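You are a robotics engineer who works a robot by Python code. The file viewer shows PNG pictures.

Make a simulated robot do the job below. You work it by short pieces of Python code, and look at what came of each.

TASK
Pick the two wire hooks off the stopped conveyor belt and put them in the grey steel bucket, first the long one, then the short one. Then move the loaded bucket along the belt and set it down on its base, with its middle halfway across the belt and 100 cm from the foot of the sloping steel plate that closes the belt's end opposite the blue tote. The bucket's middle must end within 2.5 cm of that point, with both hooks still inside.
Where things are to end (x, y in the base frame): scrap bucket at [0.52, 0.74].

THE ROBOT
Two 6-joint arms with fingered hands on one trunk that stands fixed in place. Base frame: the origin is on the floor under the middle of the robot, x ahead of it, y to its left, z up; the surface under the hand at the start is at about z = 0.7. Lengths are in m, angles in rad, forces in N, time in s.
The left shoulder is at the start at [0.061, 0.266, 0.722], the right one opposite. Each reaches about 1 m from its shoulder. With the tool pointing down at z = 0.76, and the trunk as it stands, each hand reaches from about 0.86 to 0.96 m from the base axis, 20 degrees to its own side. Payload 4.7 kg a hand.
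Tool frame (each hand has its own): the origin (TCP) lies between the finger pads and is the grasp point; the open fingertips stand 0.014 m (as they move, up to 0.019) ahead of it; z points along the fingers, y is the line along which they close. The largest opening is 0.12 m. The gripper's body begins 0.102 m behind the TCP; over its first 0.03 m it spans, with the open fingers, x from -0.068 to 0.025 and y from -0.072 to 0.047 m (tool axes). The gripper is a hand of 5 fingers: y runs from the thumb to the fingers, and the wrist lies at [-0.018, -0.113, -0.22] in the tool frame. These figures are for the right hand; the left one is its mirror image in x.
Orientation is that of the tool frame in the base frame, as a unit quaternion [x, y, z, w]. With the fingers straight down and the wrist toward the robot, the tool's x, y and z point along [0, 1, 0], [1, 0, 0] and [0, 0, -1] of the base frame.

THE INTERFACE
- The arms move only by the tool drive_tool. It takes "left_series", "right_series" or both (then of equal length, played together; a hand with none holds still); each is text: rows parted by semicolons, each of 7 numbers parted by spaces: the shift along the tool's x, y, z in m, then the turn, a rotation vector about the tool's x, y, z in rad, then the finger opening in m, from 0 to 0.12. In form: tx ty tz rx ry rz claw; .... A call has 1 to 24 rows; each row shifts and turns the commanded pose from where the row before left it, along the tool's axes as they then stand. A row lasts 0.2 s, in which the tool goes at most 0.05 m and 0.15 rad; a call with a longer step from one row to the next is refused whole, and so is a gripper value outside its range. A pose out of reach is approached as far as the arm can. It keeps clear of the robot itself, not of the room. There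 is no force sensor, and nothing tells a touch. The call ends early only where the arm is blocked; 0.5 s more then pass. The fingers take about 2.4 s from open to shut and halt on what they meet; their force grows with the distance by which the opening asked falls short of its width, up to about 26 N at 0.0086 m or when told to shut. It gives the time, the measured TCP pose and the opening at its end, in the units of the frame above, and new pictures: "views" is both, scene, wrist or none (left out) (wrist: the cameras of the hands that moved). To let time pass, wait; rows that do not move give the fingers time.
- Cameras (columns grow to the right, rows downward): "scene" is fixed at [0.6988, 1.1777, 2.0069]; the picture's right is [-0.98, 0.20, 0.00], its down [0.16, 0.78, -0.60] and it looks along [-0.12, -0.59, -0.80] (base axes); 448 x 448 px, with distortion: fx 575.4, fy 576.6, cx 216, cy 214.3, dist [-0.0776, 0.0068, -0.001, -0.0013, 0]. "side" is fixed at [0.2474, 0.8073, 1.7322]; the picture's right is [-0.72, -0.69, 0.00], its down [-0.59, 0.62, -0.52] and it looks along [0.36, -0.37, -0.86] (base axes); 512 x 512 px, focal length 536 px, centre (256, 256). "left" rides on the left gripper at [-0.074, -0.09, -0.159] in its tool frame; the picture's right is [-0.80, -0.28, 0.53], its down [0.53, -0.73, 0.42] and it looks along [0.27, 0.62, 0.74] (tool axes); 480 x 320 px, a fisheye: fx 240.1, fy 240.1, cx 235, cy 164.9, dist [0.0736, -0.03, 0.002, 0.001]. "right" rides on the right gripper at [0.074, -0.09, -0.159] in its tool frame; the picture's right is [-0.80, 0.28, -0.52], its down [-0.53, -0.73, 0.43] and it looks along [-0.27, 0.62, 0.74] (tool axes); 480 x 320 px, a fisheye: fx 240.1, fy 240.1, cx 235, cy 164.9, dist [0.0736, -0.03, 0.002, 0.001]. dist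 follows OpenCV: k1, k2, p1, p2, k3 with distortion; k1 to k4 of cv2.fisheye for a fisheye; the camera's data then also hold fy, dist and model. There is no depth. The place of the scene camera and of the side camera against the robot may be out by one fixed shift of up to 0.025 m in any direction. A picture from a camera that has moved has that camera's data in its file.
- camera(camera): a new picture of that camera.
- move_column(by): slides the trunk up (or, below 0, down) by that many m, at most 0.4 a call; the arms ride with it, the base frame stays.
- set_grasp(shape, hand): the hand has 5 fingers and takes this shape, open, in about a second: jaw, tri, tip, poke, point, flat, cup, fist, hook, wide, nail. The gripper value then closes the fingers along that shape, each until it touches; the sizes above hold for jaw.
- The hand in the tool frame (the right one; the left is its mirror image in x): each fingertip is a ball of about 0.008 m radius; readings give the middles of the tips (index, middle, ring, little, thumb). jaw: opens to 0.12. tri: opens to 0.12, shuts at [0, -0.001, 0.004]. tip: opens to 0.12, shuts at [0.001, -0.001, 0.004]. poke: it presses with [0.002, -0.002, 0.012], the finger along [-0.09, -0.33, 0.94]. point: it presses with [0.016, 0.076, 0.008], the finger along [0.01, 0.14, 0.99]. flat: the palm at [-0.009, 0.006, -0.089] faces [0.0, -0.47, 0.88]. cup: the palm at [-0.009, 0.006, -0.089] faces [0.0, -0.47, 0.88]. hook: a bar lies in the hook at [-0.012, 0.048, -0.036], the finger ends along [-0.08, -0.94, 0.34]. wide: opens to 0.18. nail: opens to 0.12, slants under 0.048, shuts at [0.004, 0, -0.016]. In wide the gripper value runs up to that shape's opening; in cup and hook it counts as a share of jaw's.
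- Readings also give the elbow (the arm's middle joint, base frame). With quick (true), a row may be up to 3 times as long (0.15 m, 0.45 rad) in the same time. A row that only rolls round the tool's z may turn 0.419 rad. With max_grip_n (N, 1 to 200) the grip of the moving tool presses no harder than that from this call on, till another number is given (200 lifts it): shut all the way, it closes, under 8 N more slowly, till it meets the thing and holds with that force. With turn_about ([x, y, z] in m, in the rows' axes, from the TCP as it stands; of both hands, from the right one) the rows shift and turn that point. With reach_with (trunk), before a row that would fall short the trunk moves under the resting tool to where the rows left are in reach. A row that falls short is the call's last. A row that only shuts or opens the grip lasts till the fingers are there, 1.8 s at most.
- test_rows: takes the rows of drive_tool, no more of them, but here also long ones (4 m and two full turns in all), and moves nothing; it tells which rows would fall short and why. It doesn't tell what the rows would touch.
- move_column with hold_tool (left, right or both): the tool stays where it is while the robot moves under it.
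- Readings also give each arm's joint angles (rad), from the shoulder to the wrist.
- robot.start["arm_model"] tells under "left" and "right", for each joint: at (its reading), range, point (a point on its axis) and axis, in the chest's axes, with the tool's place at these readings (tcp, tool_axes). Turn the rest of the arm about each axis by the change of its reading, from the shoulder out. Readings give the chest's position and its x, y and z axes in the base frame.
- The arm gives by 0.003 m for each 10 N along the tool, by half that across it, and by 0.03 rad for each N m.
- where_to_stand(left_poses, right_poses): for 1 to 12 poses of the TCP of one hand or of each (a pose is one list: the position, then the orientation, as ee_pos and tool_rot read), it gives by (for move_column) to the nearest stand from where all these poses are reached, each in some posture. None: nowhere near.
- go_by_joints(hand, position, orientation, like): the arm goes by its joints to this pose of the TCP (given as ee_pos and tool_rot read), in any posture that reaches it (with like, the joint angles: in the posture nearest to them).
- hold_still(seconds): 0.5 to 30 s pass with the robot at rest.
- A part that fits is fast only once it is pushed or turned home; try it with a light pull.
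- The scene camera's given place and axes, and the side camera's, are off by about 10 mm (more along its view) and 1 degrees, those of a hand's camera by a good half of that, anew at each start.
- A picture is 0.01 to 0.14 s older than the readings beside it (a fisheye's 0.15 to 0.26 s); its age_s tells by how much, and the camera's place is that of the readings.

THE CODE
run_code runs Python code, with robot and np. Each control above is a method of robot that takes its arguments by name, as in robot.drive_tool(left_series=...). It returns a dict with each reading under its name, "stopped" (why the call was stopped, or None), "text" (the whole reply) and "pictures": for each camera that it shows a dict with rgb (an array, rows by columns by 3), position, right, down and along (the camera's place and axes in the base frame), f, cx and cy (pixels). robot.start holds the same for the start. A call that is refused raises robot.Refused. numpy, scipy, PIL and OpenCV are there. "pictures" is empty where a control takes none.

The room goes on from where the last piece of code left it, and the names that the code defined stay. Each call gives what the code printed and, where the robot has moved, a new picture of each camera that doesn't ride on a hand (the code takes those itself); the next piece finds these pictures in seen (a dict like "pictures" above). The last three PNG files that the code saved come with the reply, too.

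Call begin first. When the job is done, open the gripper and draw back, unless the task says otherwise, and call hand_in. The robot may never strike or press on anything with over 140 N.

Request:
begin()

```text
The code runs in /workdir/runs/start0.
t: 0.0
left_ee_pos: [0.283, 0.2139, 0.6872]
left_tool_rot: [0.377, 0.177, 0.242, 0.877]
left_width: 0.1198
left_shape: jaw
left_fingertips: [[-0.0074, 0.0681, 0.0042], [0.0127, 0.0676, 0.0053], [0.0329, 0.069, 0.0], [0.0503, 0.0673, -0.0218], [-0.0001, -0.0688, 0.0028]]
left_joint angles: [-0.415, -0.051, 0.0, 2.512, -0.206, 0.833, 1.248]
left_elbow: [-0.0728, 0.2383, 0.3138]
right_ee_pos: [0.5708, 0.0551, 1.1277]
right_tool_rot: [0.707, 0.707, -0.001, 0.001]
right_width: 0.1195
right_shape: jaw
right_fingertips: [[0.0071, 0.0681, 0.0041], [-0.0132, 0.068, 0.0047], [-0.0328, 0.0682, -0.0005], [-0.051, 0.0668, -0.0215], [0.0, -0.0691, 0.003]]
right_joint angles: [2.564, 0.164, 0.0, 0.127, 0.304, -1.97, 0.44]
right_elbow: [0.2881, -0.089, 1.096]
trunk travel left (down, up): [-0.197, 0.743]
chest position: [0.0027, 0.0015, 0.7195]
chest axes: [[1.0, 0.0, -0.0021], [0.0, 1.0, -0.0011], [0.0021, 0.0011, 1.0]]
at 0 s; pictures: scene, side
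```

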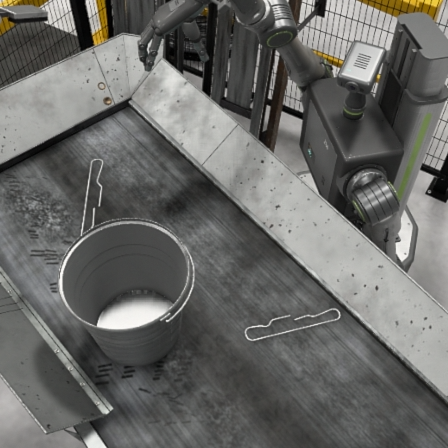

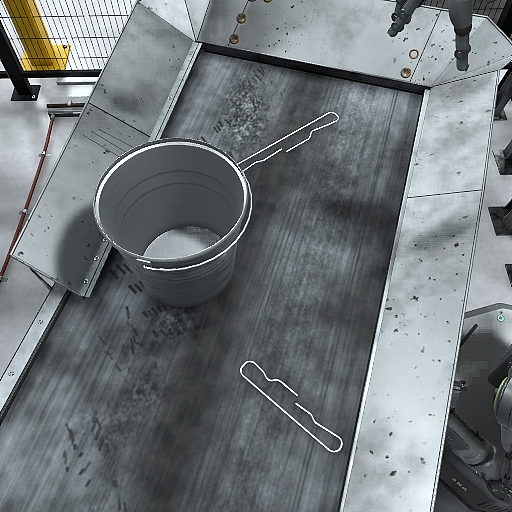

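```python
import json
from PIL import Image
import cv2
print(robot.start.keys())
print(robot.start['text'][:3000] if 'text' in robot.start else '')
print(json.dumps(robot.start['arm_model'],default=lambda o:o.tolist()))
for k,v in robot.start['pictures'].items():
    print(k,{a:(b if a!='rgb' else b.shape) for a,b in v.items()})
    Image.fromarray(v['rgb']).resize((1344,1344),Image.LANCZOS).save(k+'0.png')
print([m for m in dir(robot) if not m.startswith('_')])
```

```text
dict_keys(['stopped', 'text', 't', 'left_ee_pos', 'left_tool_rot', 'left_width', 'left_shape', 'left_fingertips', 'left_joint angles', 'left_elbow', 'right_ee_pos', 'right_tool_rot', 'right_width', 'right_shape', 'right_fingertips', 'right_joint angles', 'right_elbow', 'trunk travel left (down, up)', 'chest position', 'chest axes', 'pictures', 'arm_model'])
t: 0.0
left_ee_pos: [0.283, 0.2139, 0.6872]
left_tool_rot: [0.377, 0.177, 0.242, 0.877]
left_width: 0.1198
left_shape: jaw
left_fingertips: [[-0.0074, 0.0681, 0.0042], [0.0127, 0.0676, 0.0053], [0.0329, 0.069, 0.0], [0.0503, 0.0673, -0.0218], [-0.0001, -0.0688, 0.0028]]
left_joint angles: [-0.415, -0.051, 0.0, 2.512, -0.206, 0.833, 1.248]
left_elbow: [-0.0728, 0.2383, 0.3138]
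right_ee_pos: [0.5708, 0.0551, 1.1277]
right_tool_rot: [0.707, 0.707, -0.001, 0.001]
right_width: 0.1195
right_shape: jaw
right_fingertips: [[0.0071, 0.0681, 0.0041], [-0.0132, 0.068, 0.0047], [-0.0328, 0.0682, -0.0005], [-0.051, 0.0668, -0.0215], [0.0, -0.0691, 0.003]]
right_joint angles: [2.564, 0.164, 0.0, 0.127, 0.304, -1.97, 0.44]
right_elbow: [0.2881, -0.089, 1.096]
trunk travel left (down, up): [-0.197, 0.743]
chest position: [0.0027, 0.0015, 0.7195]
chest axes: [[1.0, 0.0, -0.0021], [0.0, 1.0, -0.0011], [0.0021, 0.0011, 1.0]]
{"left": {"at": [-0.41591, -0.05009, 0.0, 2.51135, -0.20595, 0.83217, 1.24843], "range": [[-1.15192, 2.96706], [-0.40143, 2.56563], [0.0, 0.0], [0.03491, 2.51327], [-2.86234, 2.86234], [-2.00713, 2.00713], [-3.00197, 3.00197]], "point": [[0.0685, 0.1905, 0.0007], [0.0595, 0.2655, 0.0026], [0.0111, 0.2562, -0.1157], [-0.0721, 0.2383, -0.404], [0.0328, 0.2535, -0.3774], [0.22, 0.2822, -0.2623], [0.2319, 0.2766, -0.2089]], "axis": [[0.0006, -0.955, -0.2966], [0.9155, 0.1198, -0.384], [0.0, 0.0, 0.0], [0.1386, -0.9901, 0.0213], [-0.8446, -0.1294, -0.5195], [0.2414, -0.9582, -0.1538], [-0.2154, 0.1016, -0.9712]], "slides": [false, false, false, false, false, false, false], "tcp": [0.2802, 0.2129, -0.0314], "tool_axes": [[0.821, 0.5574, -0.1238], [-0.2926, 0.5969, 0.747], [0.4902, -0.5771, 0.6532]]}, "right": {"at": [2.56459, 0.16371, 0.0, 0.12671, 0.30421, -1.97083, 0.44052], "range": [[-1.15192, 2.96706], [-0.40143, 2.56563], [0.0, 0.0], [0.03491, 2.51327], [-2.86234, 2.86234], [-2.00713, 2.00713], [-3.00197, 3.00197]], "point": [[0.0685, -0.1921, 0.0003], [0.0806, -0.2555, 0.0394], [0.1496, -0.2076, 0.1361], [0.2835, -0.0905, 0.3784], [0.3574, -0.0532, 0.4498], [0.4524, 0.0336, 0.6303], [0.4856, 0.0337, 0.5865]], "axis": [[-0.0006, -0.9557, 0.2945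], [0.8392, -0.1606, -0.5196], [0.0, 0.0, 0.0], [0.0733, -0.9133, 0.4008], [0.4285, 0.3917, 0.8142], [0.3397, -0.9049, 0.2565], [0.6042, 0.0009, -0.7968]], "slides": [false, false, false, false, false, false, false], "tcp": [0.5665, 0.0517, 0.4104], "tool_axes": [[0.0, 1.0, 0.0012], [1.0, 0.0, 0.003], [0.003, 0.0012, -1.0]]}}
scene {'position': array([0.6988, 1.1777, 2.0069]), 'right': array([-0.9791,  0.2031,  0.    ]), 'down': array([ 0.162 ,  0.7807, -0.6036]), 'along': array([-0.1226, -0.591 , -0.7973]), 'f': 575.4, 'cx': 216.0, 'cy': 214.3, 'fy': 576.6, 'dist': array([-0.0776,  0.0068, -0.001 , -0.0013,  0.    ]), 'model': 'radial', 'age_s': 0.028, 'rgb': (448, 448, 3)}
right {'position': array([0.4806, 0.1293, 1.2886]), 'right': array([ 0.2806, -0.8034,  0.5253]), 'down': array([-0.7328, -0.5327, -0.4233]), 'along': array([ 0.6198, -0.2662, -0.7381]), 'f': 240.1, 'cx': 235.0, 'cy': 164.9, 'fy': 240.1, 'dist': array([ 0.0736, -0.03  ,  0.002 ,  0.001 ]), 'model': 'fisheye', 'age_s': 0.245, 'rgb': (320, 480, 3)}
left {'position': array([0.1699, 0.2093, 0.5256]), 'right': array([-0.319 , -0.9179,  0.2358]), 'down': array([ 0.8579, -0.3854, -0.3397]), 'along': array([0.4027, 0.0939, 0.9105]), 'f': 240.1, 'cx': 235.0, 'cy': 164.9, 'fy': 240.1, 'dist': array([ 0.0736, -0.03  ,  0.002 ,  0.001 ]), 'model': 'fisheye', 'age_s': 0.217, 'rgb': (320, 480, 3)}
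side {'position': array([0.2474, 0.8073, 1.7322]), 'right': array([-0.7232, -0.6907,  0.    ]), 'down': array([-0.5915,  0.6193, -0.5163]), 'along': array([ 0.3566, -0.3734, -0.8564]), 'f': 535.7, 'cx': 256.0, 'cy': 256.0, 'age_s': 0.033, 'rgb': (512, 512, 3)}
['Refused', 'start']
at 0 s; pictures: right0.png, left0.png, side0.png
```

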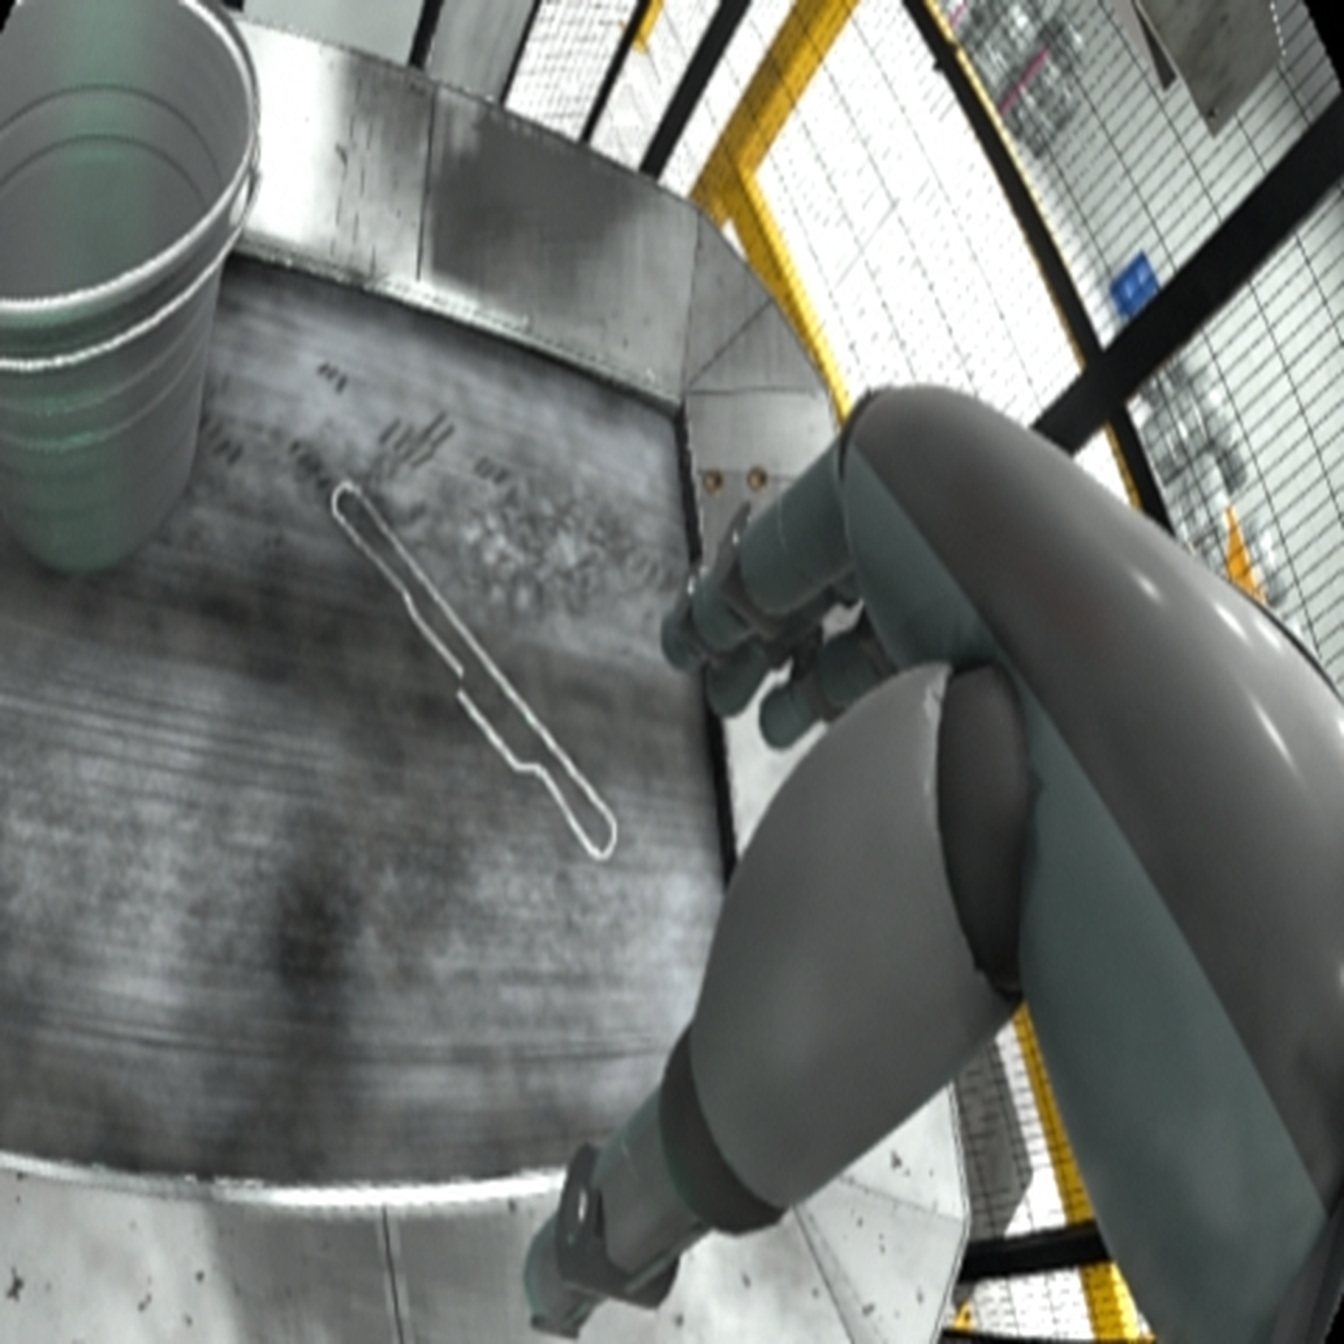

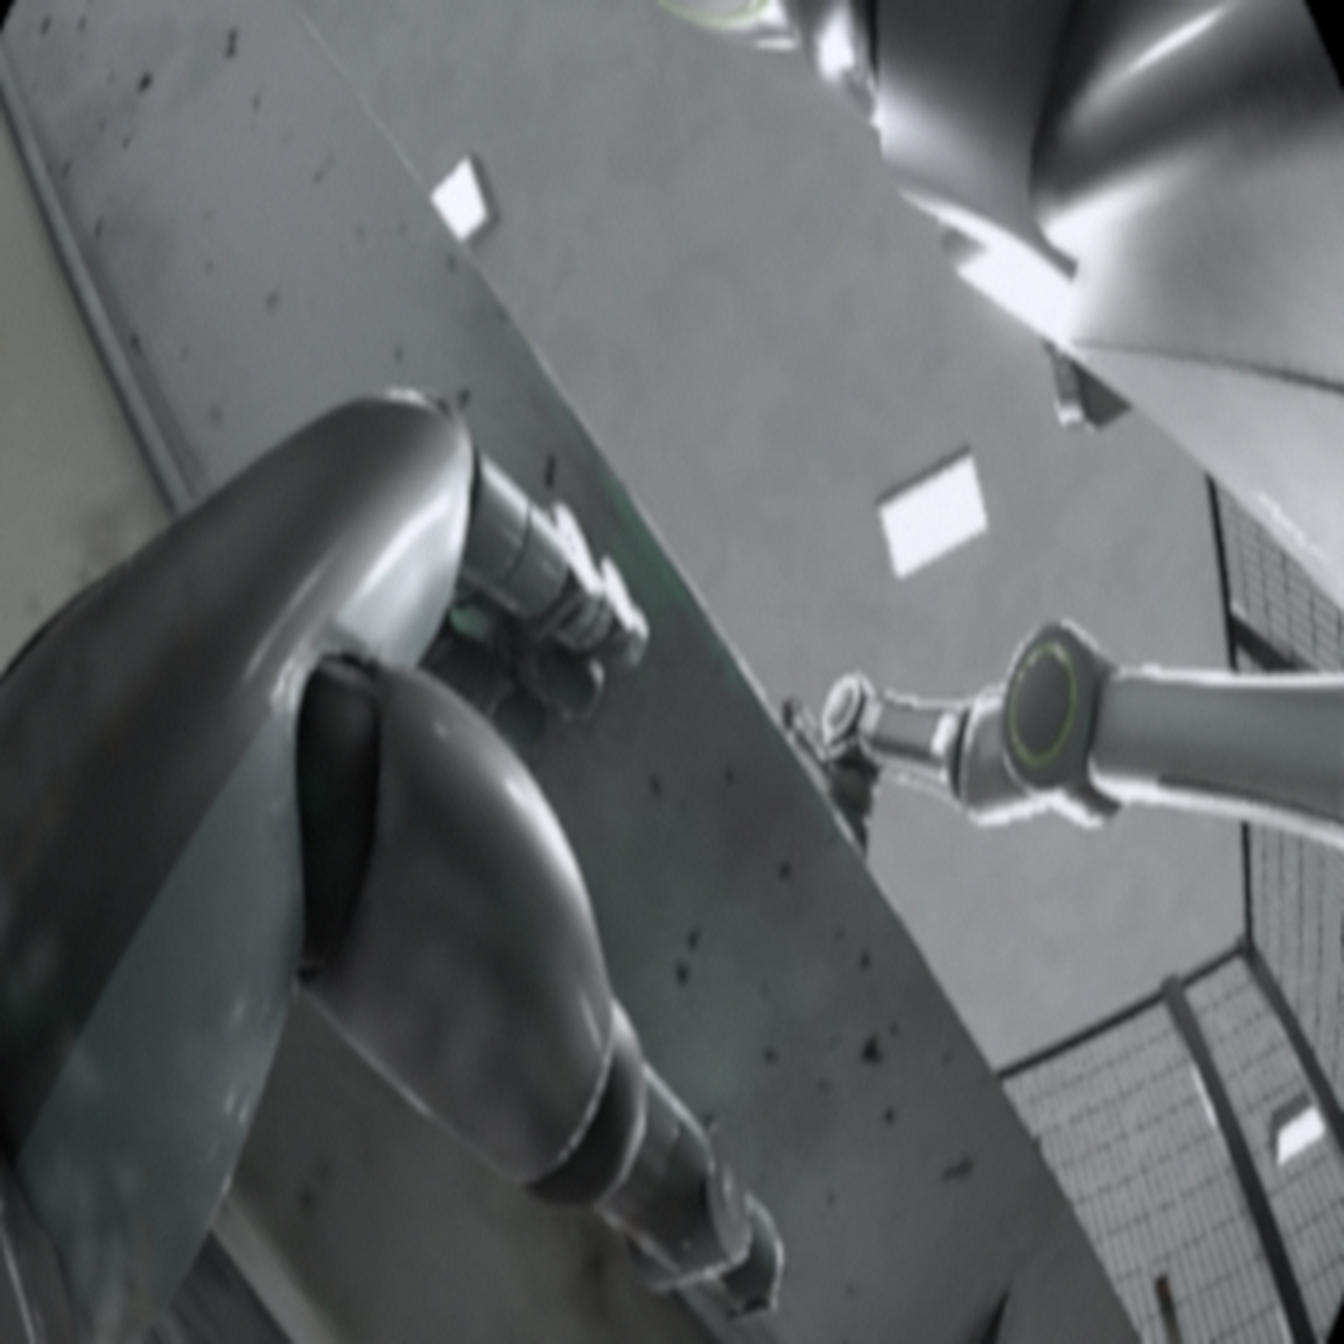

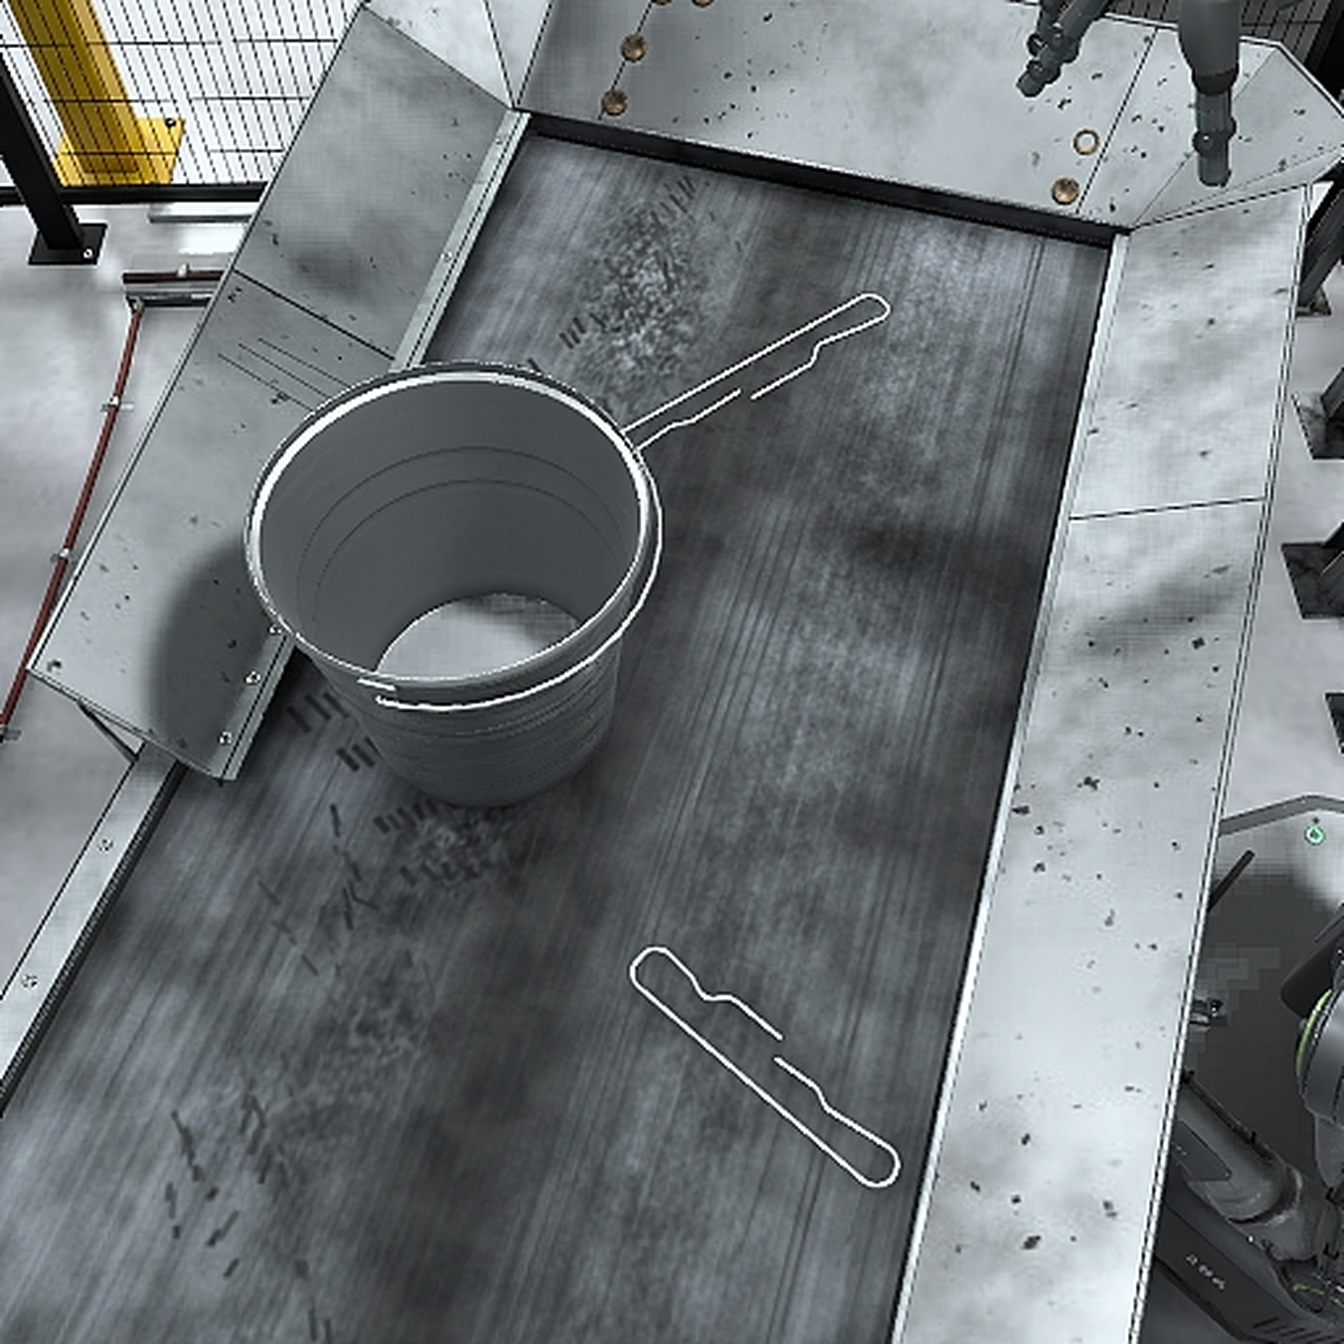

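```python
from scipy.spatial.transform import Rotation as Rot
from scipy.optimize import least_squares
from PIL import ImageDraw
np.set_printoptions(precision=4,suppress=True,linewidth=160)
def Kof(c): return np.array([[c['f'],0,c['cx']],[0,c.get('fy',c['f']),c['cy']],[0,0,1.]])
def Rof(c): return np.array([c['right'],c['down'],c['along']]).T
def ray(c,uv):
    uv=np.array(uv,float).reshape(-1,1,2)
    m=c.get('model')
    if m=='fisheye': n=cv2.fisheye.undistortPoints(uv,Kof(c),np.array(c['dist'],float))
    elif m=='radial': n=cv2.undistortPoints(uv,Kof(c),np.array(c['dist'],float))
    else: n=cv2.undistortPoints(uv,Kof(c),None)
    n=n.reshape(-1,2); d=np.c_[n,np.ones(len(n))]@Rof(c).T
    return d/np.linalg.norm(d,axis=1,keepdims=True)
def proj(c,P):
    P=np.array(P,float).reshape(-1,3); q=(P-c['position'])@Rof(c)
    m=c.get('model')
    if m=='fisheye':
        r=np.hypot(q[:,0],q[:,1]); th=np.arctan2(r,q[:,2]); k=c['dist']
        td=th*(1+k[0]*th**2+k[1]*th**4+k[2]*th**6+k[3]*th**8)
        s=td/np.maximum(r,1e-9)
        return np.c_[c['f']*q[:,0]*s+c['cx'],c.get('fy',c['f'])*q[:,1]*s+c['cy']]
    u,_=cv2.projectPoints(q.reshape(-1,1,3),np.zeros(3),np.zeros(3),Kof(c),np.array(c['dist'],float) if m=='radial' else None)
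    return u.reshape(-1,2)
def onz(c,uv,z):
    d=ray(c,uv); t=(z-c['position'][2])/d[:,2]
    return c['position']+d*t[:,None]
def tri(obs):
    A=np.zeros((3,3)); b=np.zeros(3)
    for c,uv in obs:
        d=ray(c,uv)[0]; M=np.eye(3)-np.outer(d,d); A+=M; b+=M@c['position']
    P=np.linalg.solve(A,b)
    return P,[np.round(proj(c,P)[0]-uv,1) for c,uv in obs]
def crop(c,box,s,name,grid=0,pts=None):
    im=Image.fromarray(c['rgb']).crop(box); im=im.resize((im.width*s,im.height*s),Image.BICUBIC)
    d=ImageDraw.Draw(im)
    if grid:
        for x in range(-(-box[0]//grid)*grid,box[2],grid):
            X=(x-box[0]+.5)*s; d.line([X,0,X,10],fill=(255,0,0)); d.text((X+2,10),str(x),fill=(255,255,0))
        for y in range(-(-box[1]//grid)*grid,box[3],grid):
            Y=(y-box[1]+.5)*s; d.line([0,Y,10,Y],fill=(255,0,0)); d.text((12,Y-4),str(y),fill=(255,255,0))
    if pts is not None:
        for u,v in pts:
            X=(u-box[0]+.5)*s;Y=(v-box[1]+.5)*s; d.ellipse([X-2,Y-2,X+2,Y+2],fill=(255,0,0))
    im.save(name); return im
P0=robot.start['pictures']
crop(P0['scene'],(0,0,448,448),3,'a.png',50)
crop(P0['right'],(0,0,480,320),3,'b.png',50)
```

```text
at 0 s; pictures: a.png, b.png
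```

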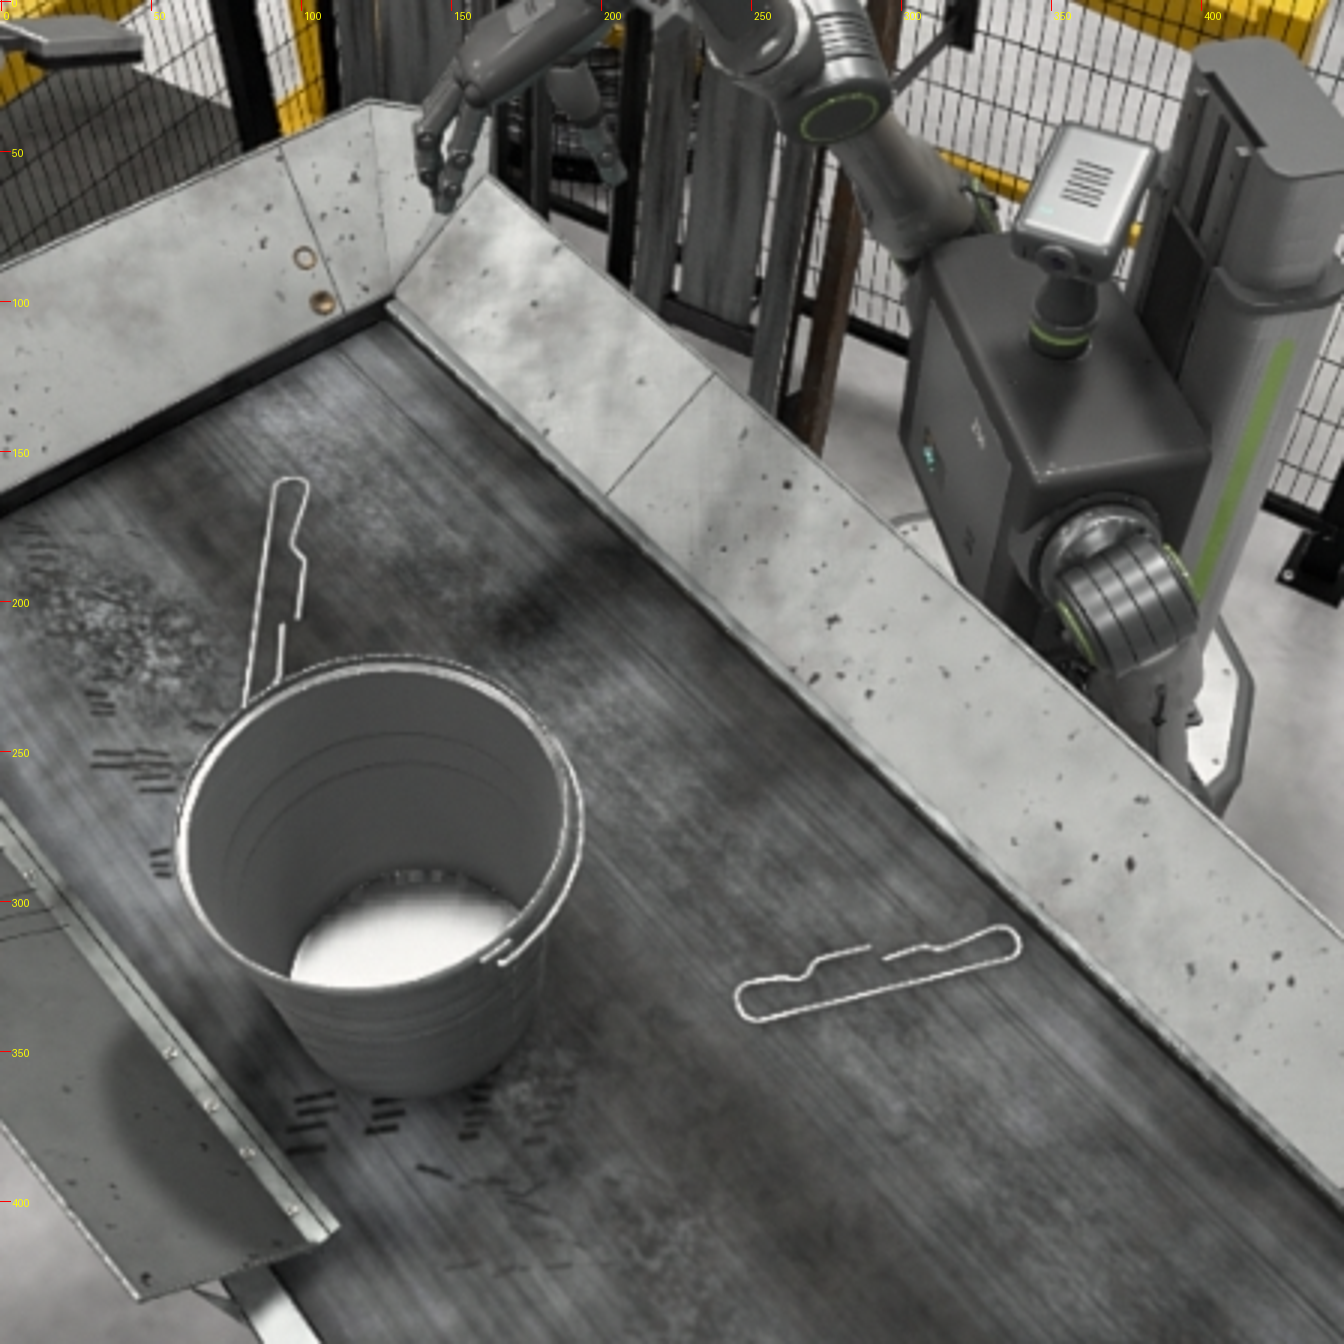

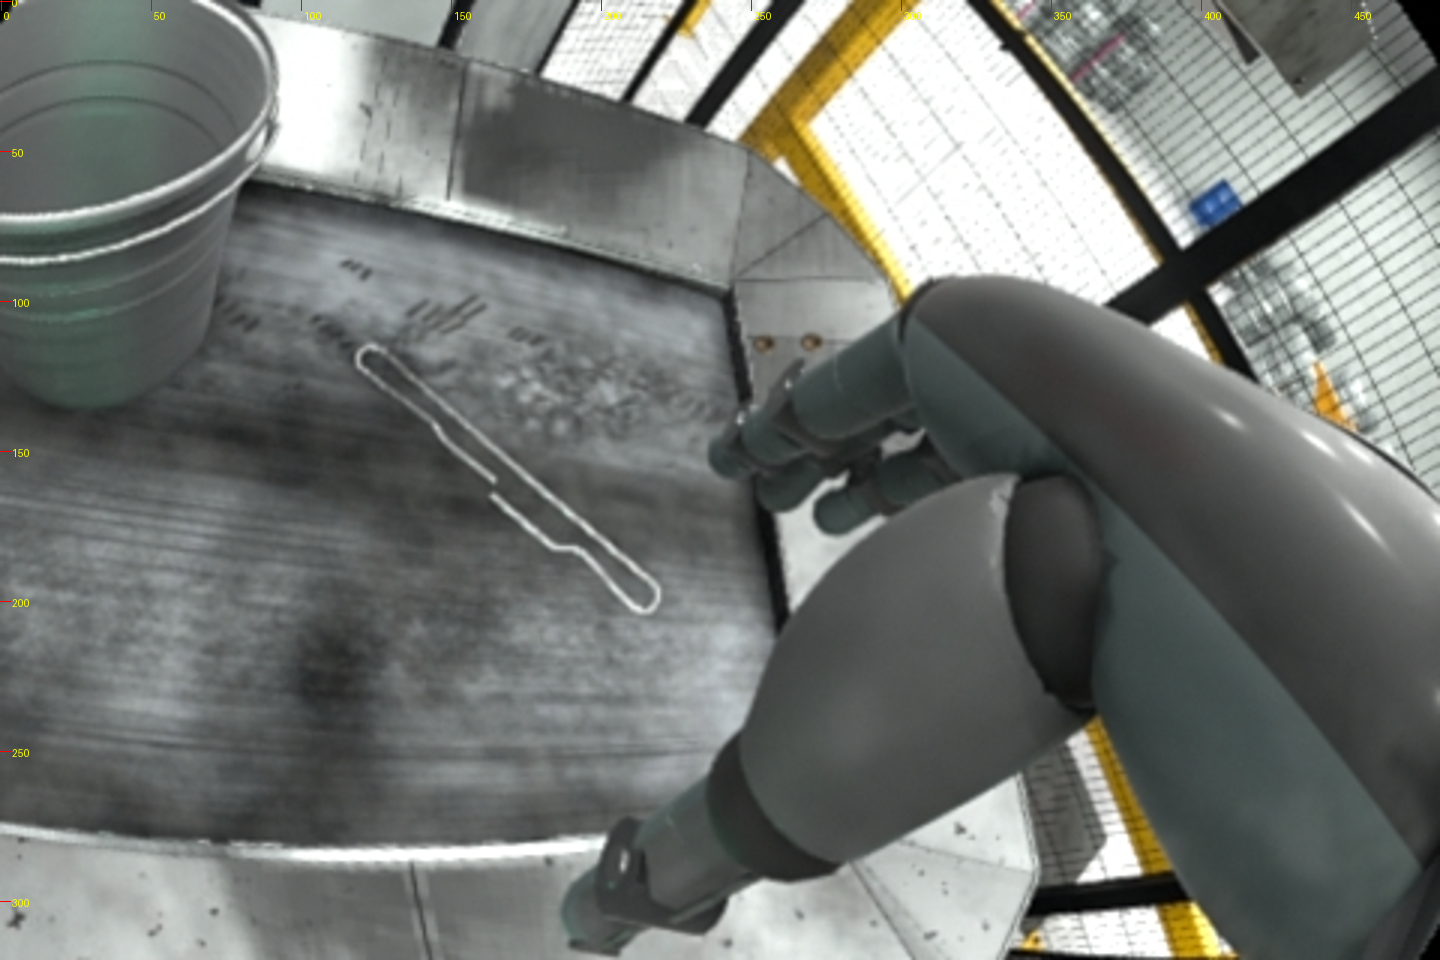

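```python
sd=lambda x,y:np.array([x/2.625-.5,y/2.625-.5]); s3=lambda x,y:np.array([x/3-.5,y/3-.5])
S,C,Rr=P0['side'],P0['scene'],P0['right']
pts={'LA':[(S,sd(753,397)),(C,s3(297,619)),(Rr,s3(491,495))],
'LB':[(S,sd(740,391)),(C,s3(283,624)),(Rr,s3(496,482))],
'Ltip':[(S,sd(885,300)),(C,s3(292,479)),(Rr,s3(655,607))],
'SA':[(S,sd(781,1038)),(C,s3(870,947))],
'SB':[(S,sd(777,1059)),(C,s3(884,959))],
'bolt':[(S,sd(1065,190)),(C,s3(322,302))],
'ring':[(S,sd(1086,142)),(C,s3(305,258))],
'seam':[(S,sd(1070,519)),(C,s3(608,495)),(Rr,s3(412,862))],
'seamo':[(S,sd(1265,498)),(C,s3(714,374))],
'fc':[(S,sd(232,780)),(C,s3(338,1228))],
'fco':[(S,sd(30,670)),(C,s3(140,1300))],
'b2':[(S,sd(614,102)),(Rr,s3(765,343))],
'b3':[(S,sd(633,47)),(Rr,s3(812,342))],
'corner':[(S,sd(1115,236)),(C,s3(388,305))],
'cornerfar':[(S,sd(528,115)),(Rr,s3(733,290))],
'thumb':[(S,sd(1214,172)),(C,s3(612,172))],
'handleL':[(S,sd(379,700)),(C,s3(500,964))],
}
for k,o in pts.items():
    print(k,*tri(o))
    if len(o)==3: print('    ',tri(o[:2])[0],tri([o[0],o[2]])[0],tri(o[1:])[0])
print(onz(S,[sd(640,960),sd(893,1178),sd(885,300),sd(1110,248),sd(530,135),sd(890,1340),sd(190,775),sd(0,1110)],0.7))
print(onz(Rr,[s3(362,348),s3(655,607)],0.7))
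```

```text
LA [0.8196 0.1137 0.7242] [array([-4. ,  5.3]), array([ 0.2, -4.5]), array([ 1.6, -0. ])]
     [0.8264 0.0985 0.7071] [0.8019 0.1178 0.7559] [0.8238 0.1176 0.7103]
LB [0.8337 0.1163 0.7238] [array([-4. ,  5.3]), array([ 0.1, -4.6]), array([1.4, 0.1])]
     [0.8401 0.102  0.7076] [0.8161 0.1199 0.7548] [0.838  0.1202 0.7102]
Ltip [ 0.8104 -0.0706  0.7224] [array([-4. ,  5.6]), array([ 0.1, -4.4]), array([ 1.5, -0.1])]
     [ 0.8157 -0.0854  0.7093] [ 0.7859 -0.0515  0.7676] [ 0.8152 -0.0707  0.7056]
SA [0.3909 0.5501 0.7162] [array([-2.2,  8.7]), array([-4.2, -5.3])]
SB [0.3828 0.5635 0.7164] [array([-2.1,  8.8]), array([-4.3, -5.3])]
bolt [ 0.7582 -0.2942  0.7542] [array([-2.7,  4.6]), array([-0.7, -4.1])]
ring [ 0.7684 -0.3319  0.7858] [array([-2.7,  4.6]), array([-0.6, -4. ])]
seam [0.51   0.0415 0.7497] [array([-2.4,  5.1]), array([-1.7, -4.1]), array([-0.3,  0.2])]
     [0.5094 0.0442 0.7527] [0.5088 0.0447 0.7733] [0.5083 0.0387 0.7289]
seamo [ 0.3885 -0.022   0.8288] [array([-3. ,  5.1]), array([-1., -4.])]
fc [0.8492 0.697  0.7152] [array([-2.6,  7.3]), array([-3.8, -6. ])]
fco [0.9771 0.7571 0.8132] [array([-2.7,  7.2]), array([-3.8, -6.3])]
b2 [ 1.154  -0.0548  0.789 ] [array([0.4, 2.6]), array([ 1.6, -1. ])]
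b3 [ 1.1689 -0.0985  0.8216] [array([0.3, 3.1]), array([ 1.9, -1.1])]
corner [ 0.6885 -0.2871  0.7425] [array([-2.7,  4.5]), array([-0.7, -3.9])]
cornerfar [1.2228 0.0046 0.772 ] [array([0.3, 1.9]), array([ 1.1, -0.7])]
thumb [0.4988 0.0636 1.1442] [array([-1.8,  3. ]), array([-0.3, -2.2])]
handleL [0.6945 0.6202 0.9394] [array([-2.4,  6.9]), array([-3.1, -5.2])]
[[ 0.5191  0.5596  0.7   ]
 [ 0.2784  0.5506  0.7   ]
 [ 0.8282 -0.1136  0.7   ]
 [ 0.7057 -0.3354  0.7   ]
 [ 1.2764 -0.039   0.7   ]
 [ 0.2143  0.6327  0.7   ]
 [ 0.8969  0.7019  0.7   ]
 [ 0.7745  0.9592  0.7   ]]
[[ 0.8907  0.3008  0.7   ]
 [ 0.8205 -0.0742  0.7   ]]
at 0 s; pictures: none, as the robot has not moved
```

```python
AM=robot.start['arm_model']
def fk(h,q,chest):
    m=AM[h]; Rm=np.eye(3); t=np.zeros(3); P=[]
    for i in range(7):
        p=np.array(m['point'][i]); a=np.array(m['axis'][i],float)
        P.append(Rm@p+t)
        if np.linalg.norm(a)<.5: continue
        Ri=Rot.from_rotvec(a/np.linalg.norm(a)*(q[i]-m['at'][i])).as_matrix()
        t=t+Rm@(p-Ri@p); Rm=Rm@Ri
    tcp=Rm@np.array(m['tcp'])+t
    U,_,V=np.linalg.svd(np.array(m['tool_axes']).T); Rt=Rm@(U@V)
    Rc=np.array([[1.0,0.0,-0.0021],[0.0,1.0,-0.0011],[0.0021,0.0011,1.0]]).T
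    return np.array(P)@Rc.T+chest, Rc@tcp+chest, Rc@Rt
ch0=np.array(robot.start['chest position'])
for h in('left','right'):
    P,t,R=fk(h,robot.start[h+'_joint angles'],ch0); print(P,t,Rot.from_matrix(R).as_quat())
nb=np.array([0.876,0.482,0]); ab=np.array([-0.482,0.876,0]); eo=np.array([0.3885,-0.022,0.83])
def handpts(h,t,R):
    s=-1 if h=='left' else 1
    L=np.array([[x*s,y,z] for x in(-0.068,0.028) for y in(-0.079,0.086) for z in(-0.03,0.013)]+[[x*s,y,z] for x in(-0.068,0.028) for y in(-0.079,0.05) for z in(-0.154,-0.1)]+[[0.094*s,-0.09,-0.159]])
    return L@R.T+t
q0=np.array(robot.start['left_joint angles'])
for q in [q0,[-0.8,-0.05,0,2.5,-0.2,0.83,1.25],[-1.1,-0.05,0,2.5,-0.2,0.83,1.25],[-1.1,-0.05,0,2.5,-0.2,1.3,1.25],[-1.1,-0.05,0,2.2,-0.2,0.83,1.25],[-1.1,-0.05,0,1.9,-0.2,0.83,1.25],[-0.8,-0.05,0,1.5,-0.2,0.83,1.25],[-0.8,0.1,0,2.2,-0.2,1.7,1.25],[-0.4,0.1,0,0.8,-0.2,0.3,1.25]]:
    P,t,R=fk('left',q,ch0); H=handpts('left',t,R)
    print(q,'elb',P[3],'wr',P[5],'tcp',t,'z',R[:,2],'maxd %.3f'%((H-eo)@nb).max(),'zr',H[:,2].min().round(3),H[:,2].max().round(3))
```

```text
[[ 0.0712  0.192   0.7198]
 [ 0.0622  0.267   0.7217]
 [ 0.0137  0.2575  0.6034]
 [-0.0698  0.239   0.3153]
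 [ 0.0351  0.2543  0.3418]
 [ 0.2223  0.2832  0.4568]
 [ 0.2342  0.2777  0.5102]] [0.2825 0.2143 0.6878] [0.377  0.1753 0.2426 0.8765]
[[ 0.0712 -0.1906  0.7199]
 [ 0.0834 -0.254   0.759 ]
 [ 0.1527 -0.206   0.8555]
 [ 0.2872 -0.0887  1.0973]
 [ 0.3613 -0.0514  1.1685]
 [ 0.4568  0.0355  1.3487]
 [ 0.4899  0.0356  1.3049]] [0.5705 0.0535 1.1286] [0.707  0.7072 0.0006 0.0004]
[-0.415 -0.051  0.     2.512 -0.206  0.833  1.248] elb [-0.0698  0.239   0.3153] wr [0.2223 0.2832 0.4568] tcp [0.2825 0.2143 0.6878] z [ 0.4902 -0.5759  0.6542] maxd 0.093 zr 0.52 0.764
[-0.8, -0.05, 0, 2.5, -0.2, 0.83, 1.25] elb [-0.21    0.2151  0.3939] wr [0.107  0.2944 0.4181] tcp [0.2557 0.239  0.6093] z [ 0.7576 -0.5017  0.4177] maxd 0.094 zr 0.453 0.696
[-1.1, -0.05, 0, 2.5, -0.2, 0.83, 1.25] elb [-0.2915  0.1864  0.4869] wr [0.0112 0.2933 0.4216] tcp [0.2121 0.2535 0.5623] z [ 0.8855 -0.4283  0.1804] maxd 0.068 zr 0.432 0.649
[-1.1, -0.05, 0, 2.5, -0.2, 1.3, 1.25] elb [-0.2915  0.1864  0.4869] wr [0.0112 0.2933 0.4216] tcp [0.1281 0.2067 0.623 ] z [ 0.6697 -0.5895  0.4517] maxd -0.041 zr 0.47 0.709
[-1.1, -0.05, 0, 2.2, -0.2, 0.83, 1.25] elb [-0.2915  0.1864  0.4869] wr [-0.0246  0.2942  0.3305] tcp [0.2092 0.2731 0.412 ] z [ 0.9214 -0.3865 -0.0395] maxd 0.079 zr 0.308 0.492
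[-1.1, -0.05, 0, 1.9, -0.2, 0.83, 1.25] elb [-0.2915  0.1864  0.4869] wr [-0.0842  0.2854  0.2533] tcp [0.1638 0.2782 0.2675] z [ 0.8929 -0.3651 -0.2635] maxd 0.038 zr 0.168 0.356
[-0.8, -0.05, 0, 1.5, -0.2, 0.83, 1.25] elb [-0.21    0.2151  0.3939] wr [-0.0223  0.2761  0.1324] tcp [0.2252 0.256  0.1242] z [ 0.8441 -0.4429 -0.3023] maxd 0.081 zr 0.031 0.221
[-0.8, 0.1, 0, 2.2, -0.2, 1.7, 1.25] elb [-0.2224  0.2775  0.4005] wr [0.0909 0.3354 0.3246] tcp [0.106  0.2086 0.5378] z [ 0.2951 -0.7838  0.5465] maxd -0.048 zr 0.367 0.623
[-0.4, 0.1, 0, 0.8, -0.2, 0.3, 1.25] elb [-0.0706  0.3036  0.3162] wr [0.0284 0.3472 0.007 ] tcp [ 0.1844  0.3215 -0.1848] z [ 0.3127 -0.455  -0.8338] maxd 0.078 zr -0.245 0.011
at 0 s; pictures: none, as the robot has not moved
```

```python
ST=dict(robot.start)
def upd(r):
    for k,v in r.items():
        if k not in('pictures',): ST[k]=v
    return r
def pose(h): return np.array(ST[h+'_ee_pos'],float),Rot.from_quat(ST[h+'_tool_rot']).as_matrix()
def chest(): return np.array(ST['chest position'],float)
def jq(h): return np.array(ST[h+'_joint angles'],float)
GR={'left':0.12,'right':0.12}
def mkrows(h,wps,step=0.04,rstep=0.12,start=None):
    p,R=start if start is not None else pose(h); rows=[]
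    for w in wps:
        p1=np.array(w[0],float); R1=R if w[1] is None else w[1]; g=w[2] if len(w)>2 else GR[h]
        rv=Rot.from_matrix(R.T@R1).as_rotvec()
        n=max(1,int(np.ceil(max(np.linalg.norm(p1-p)/step,np.linalg.norm(rv)/rstep)-1e-6)))
        dp=(p1-p)/n; dR=Rot.from_rotvec(rv/n).as_matrix()
        for i in range(n):
            rows.append(list(R.T@dp)+list(rv/n)+[g]); R=R@dR
        p=p1;R=R1
    return rows
fmt=lambda rows:'; '.join(' '.join('%.5f'%x for x in r) for r in rows)
def show(h):
    print('t %.1f'%ST['t'],h,ST[h+'_ee_pos'],ST[h+'_tool_rot'],'w',ST[h+'_width'],'q',ST[h+'_joint angles'],'chestz',ST['chest position'][2],'stopped',ST.get('stopped'))
def drive(h,rows,**kw):
    r=None
    for i in range(0,len(rows),24):
        r=upd(robot.drive_tool(**{h+'_series':fmt(rows[i:i+24])},**kw)); GR[h]=rows[i:i+24][-1][6]
        if r['stopped']: print('STOPPED',r['stopped']); break
    show(h); return r
def go(h,wps,step=0.04,rstep=0.12,**kw): return drive(h,mkrows(h,wps,step,rstep),**kw)
def test(h,wps,step=0.04,rstep=0.12):
    rows=mkrows(h,wps,step,rstep)
    if len(rows)>24: rows=mkrows(h,wps,10,10)
    r=robot.test_rows(**{h+'_series':fmt(rows)}); print(len(rows),r['text']); return r
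def jpath(h,q1,n):
    q0=jq(h); out=[]
    for s in np.linspace(0,1,n+1)[1:]:
        P,t,R=fk(h,q0+(np.array(q1)-q0)*s,chest()); out.append((t,R))
    return out
for q in ([-1.0,0.15,0,2.35,-0.2,1.6,1.25],[-1.05,0.2,0,2.4,0.0,1.6,1.25],[-1.05,0.1,0,2.4,0.3,1.6,1.25],[-1.05,0.1,0,2.4,0.3,1.8,1.25],[-1.05,0.0,0,2.4,0.3,1.8,1.25]):
    W=jpath('left',q,10)
    print(q,W[-1][0],W[-1][1][:,2])
    print([(((handpts('left',*w)-eo)@nb).max().round(3),handpts('left',*w)[:,2].max().round(3)) for w in W][::3])
    test('left',W)
```

```text
[-1.0, 0.15, 0, 2.35, -0.2, 1.6, 1.25] [0.0738 0.2047 0.5791] [ 0.3949 -0.7941  0.4619]
[(np.float64(0.078), np.float64(0.749)), (np.float64(0.028), np.float64(0.71)), (np.float64(-0.031), np.float64(0.679)), (np.float64(-0.091), np.float64(0.662))]
10 left hand would fall short: row 8, 9, 10 (row 8: the arm would meet the robot's body; short by 0.021 m and 0.017 rad; the last pose is in reach with the trunk moved by 0.05 m; with reach_with the robot looks for a place from which the rows are in reach)
left fingertips at the last pose, as now bent (base frame): [[0.056, 0.227, 0.642], [0.074, 0.235, 0.642], [0.09, 0.248, 0.64], [0.098, 0.273, 0.628], [0.087, 0.173, 0.52]]
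[-1.05, 0.2, 0, 2.4, 0.0, 1.6, 1.25] [0.0557 0.2459 0.6195] [ 0.385  -0.7083  0.5917]
[(np.float64(0.077), np.float64(0.751)), (np.float64(0.027), np.float64(0.719)), (np.float64(-0.029), np.float64(0.701)), (np.float64(-0.086), np.float64(0.698))]
10 left hand would fall short: row 8, 9, 10 (row 8: the arm would meet the robot's body; short by 0.025 m and 0.017 rad; the last pose is in reach with the trunk moved by 0.05 m; with reach_with the robot looks for a place from which the rows are in reach)
left fingertips at the last pose, as now bent (base frame): [[0.037, 0.278, 0.677], [0.055, 0.286, 0.676], [0.071, 0.299, 0.673], [0.079, 0.321, 0.657], [0.07, 0.205, 0.566]]
[-1.05, 0.1, 0, 2.4, 0.3, 1.6, 1.25] [0.048  0.312  0.6376] [ 0.4076 -0.4112  0.8154]
[(np.float64(0.08), np.float64(0.753)), (np.float64(0.039), np.float64(0.725)), (np.float64(-0.008), np.float64(0.707)), (np.float64(-0.063), np.float64(0.701))]
10 every row is in reach
left fingertips at the last pose, as now bent (base frame): [[0.02, 0.358, 0.68], [0.037, 0.368, 0.678], [0.052, 0.381, 0.671], [0.058, 0.397, 0.649], [0.072, 0.258, 0.602]]
[-1.05, 0.1, 0, 2.4, 0.3, 1.8, 1.25] [0.0005 0.3011 0.6391] [ 0.2531 -0.4426  0.8602]
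[(np.float64(0.074), np.float64(0.753)), (np.float64(0.016), np.float64(0.724)), (np.float64(-0.048), np.float64(0.704)), (np.float64(-0.112), np.float64(0.695))]
10 left hand would fall short: row 6, 7, 8, 9, 10 (row 6: the arm would meet the robot's body; short by 0.018 m and 0.017 rad; another posture of the arm reaches the last pose; with reach_with the robot looks for a place from which the rows are in reach)
left fingertips at the last pose, as now bent (base frame): [[-0.036, 0.345, 0.678], [-0.019, 0.355, 0.679], [-0.004, 0.369, 0.676], [0.007, 0.386, 0.656], [0.032, 0.25, 0.607]]
[-1.05, 0.0, 0, 2.4, 0.3, 1.8, 1.25] [0.0002 0.2922 0.6362] [ 0.2647 -0.3776  0.8873]
[(np.float64(0.075), np.float64(0.753)), (np.float64(0.016), np.float64(0.724)), (np.float64(-0.047), np.float64(0.702)), (np.float64(-0.111), np.float64(0.688))]
10 left hand would fall short: row 6, 7, 8, 9, 10 (row 6: the arm would meet the robot's body; short by 0.017 m and 0.017 rad; another posture of the arm reaches the last pose; with reach_with the robot looks for a place from which the rows are in reach)
left fingertips at the last pose, as now bent (base frame): [[-0.041, 0.335, 0.671], [-0.025, 0.346, 0.673], [-0.011, 0.361, 0.669], [-0.001, 0.378, 0.649], [0.037, 0.242, 0.607]]
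at 0 s; pictures: scene, side
```

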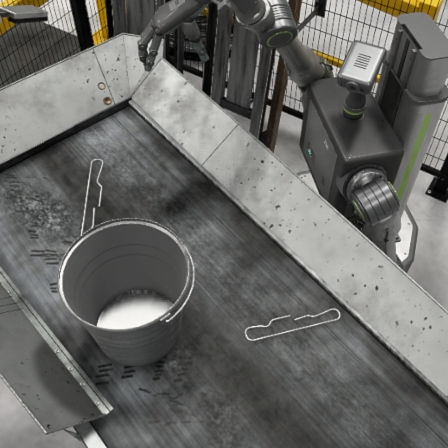

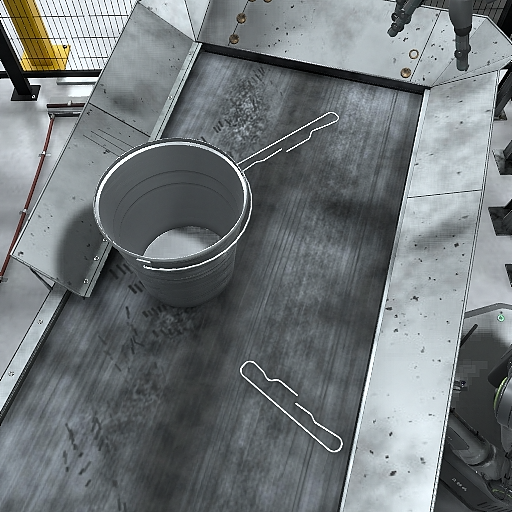

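```python
W=jpath('left',[-1.05,0.1,0,2.4,0.3,1.6,1.25],14)
r=go('left',W,views='both')
L1=r['pictures']
print(L1.keys())
crop(L1['left'],(0,0,480,320),2,'a.png',50)
print(((handpts('left',*pose('left'))-eo)@nb).max())
```

```text
t 4.2 left [0.0484, 0.3122, 0.6392] [0.261, 0.156, 0.229, 0.925] w 0.1198 q [-1.052, 0.103, 0.0, 2.405, 0.302, 1.597, 1.246] chestz 0.7202 stopped None
dict_keys(['scene', 'left'])
-0.062108166686423015
at 4 s; pictures: scene, side, a.png
```

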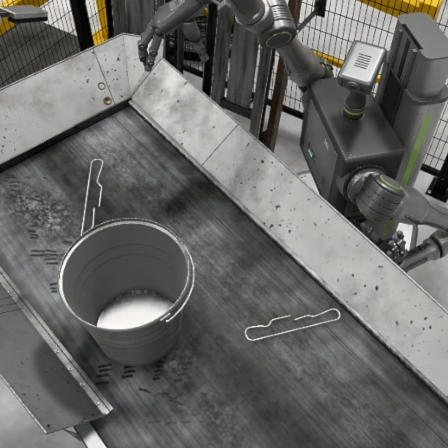

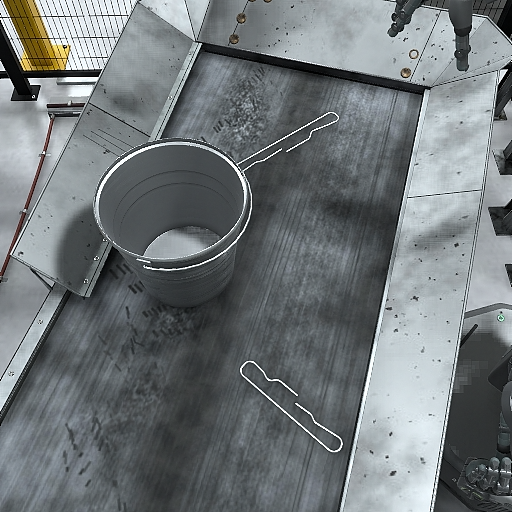

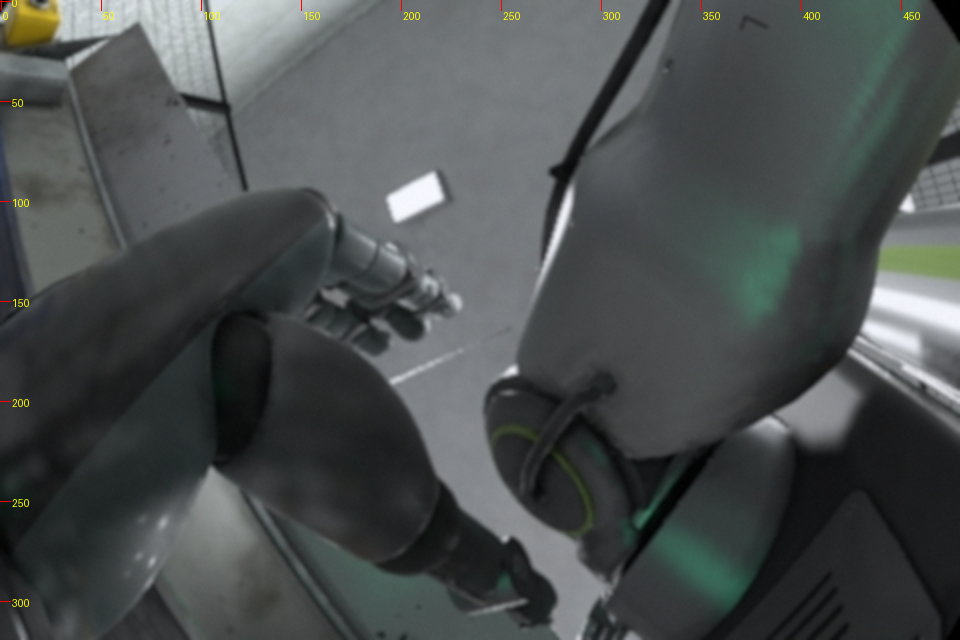

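```python
VIEWS=[('right',P0['right'],pose('right'))]
def snap(h):
    r=robot.camera(camera=h); c=r['pictures'][h]; upd(r)
    VIEWS.append((h,c,pose(h))); return c
r=upd(robot.move_column(by=0.3)); show('left'); show('right')
c=snap('right'); crop(c,(0,0,480,320),2,'a.png',50)
```

```text
t 8.2 left [0.0477, 0.3131, 0.9375] [0.261, 0.156, 0.229, 0.925] w 0.1198 q [-1.051, 0.103, 0.0, 2.402, 0.302, 1.599, 1.246] chestz 1.0203 stopped None
t 8.2 right [0.5714, 0.0553, 1.4275] [0.707, 0.707, -0.001, 0.001] w 0.1196 q [2.562, 0.162, 0.0, 0.127, 0.304, -1.97, 0.44] chestz 1.0203 stopped None
at 8 s; pictures: scene, side, a.png
```

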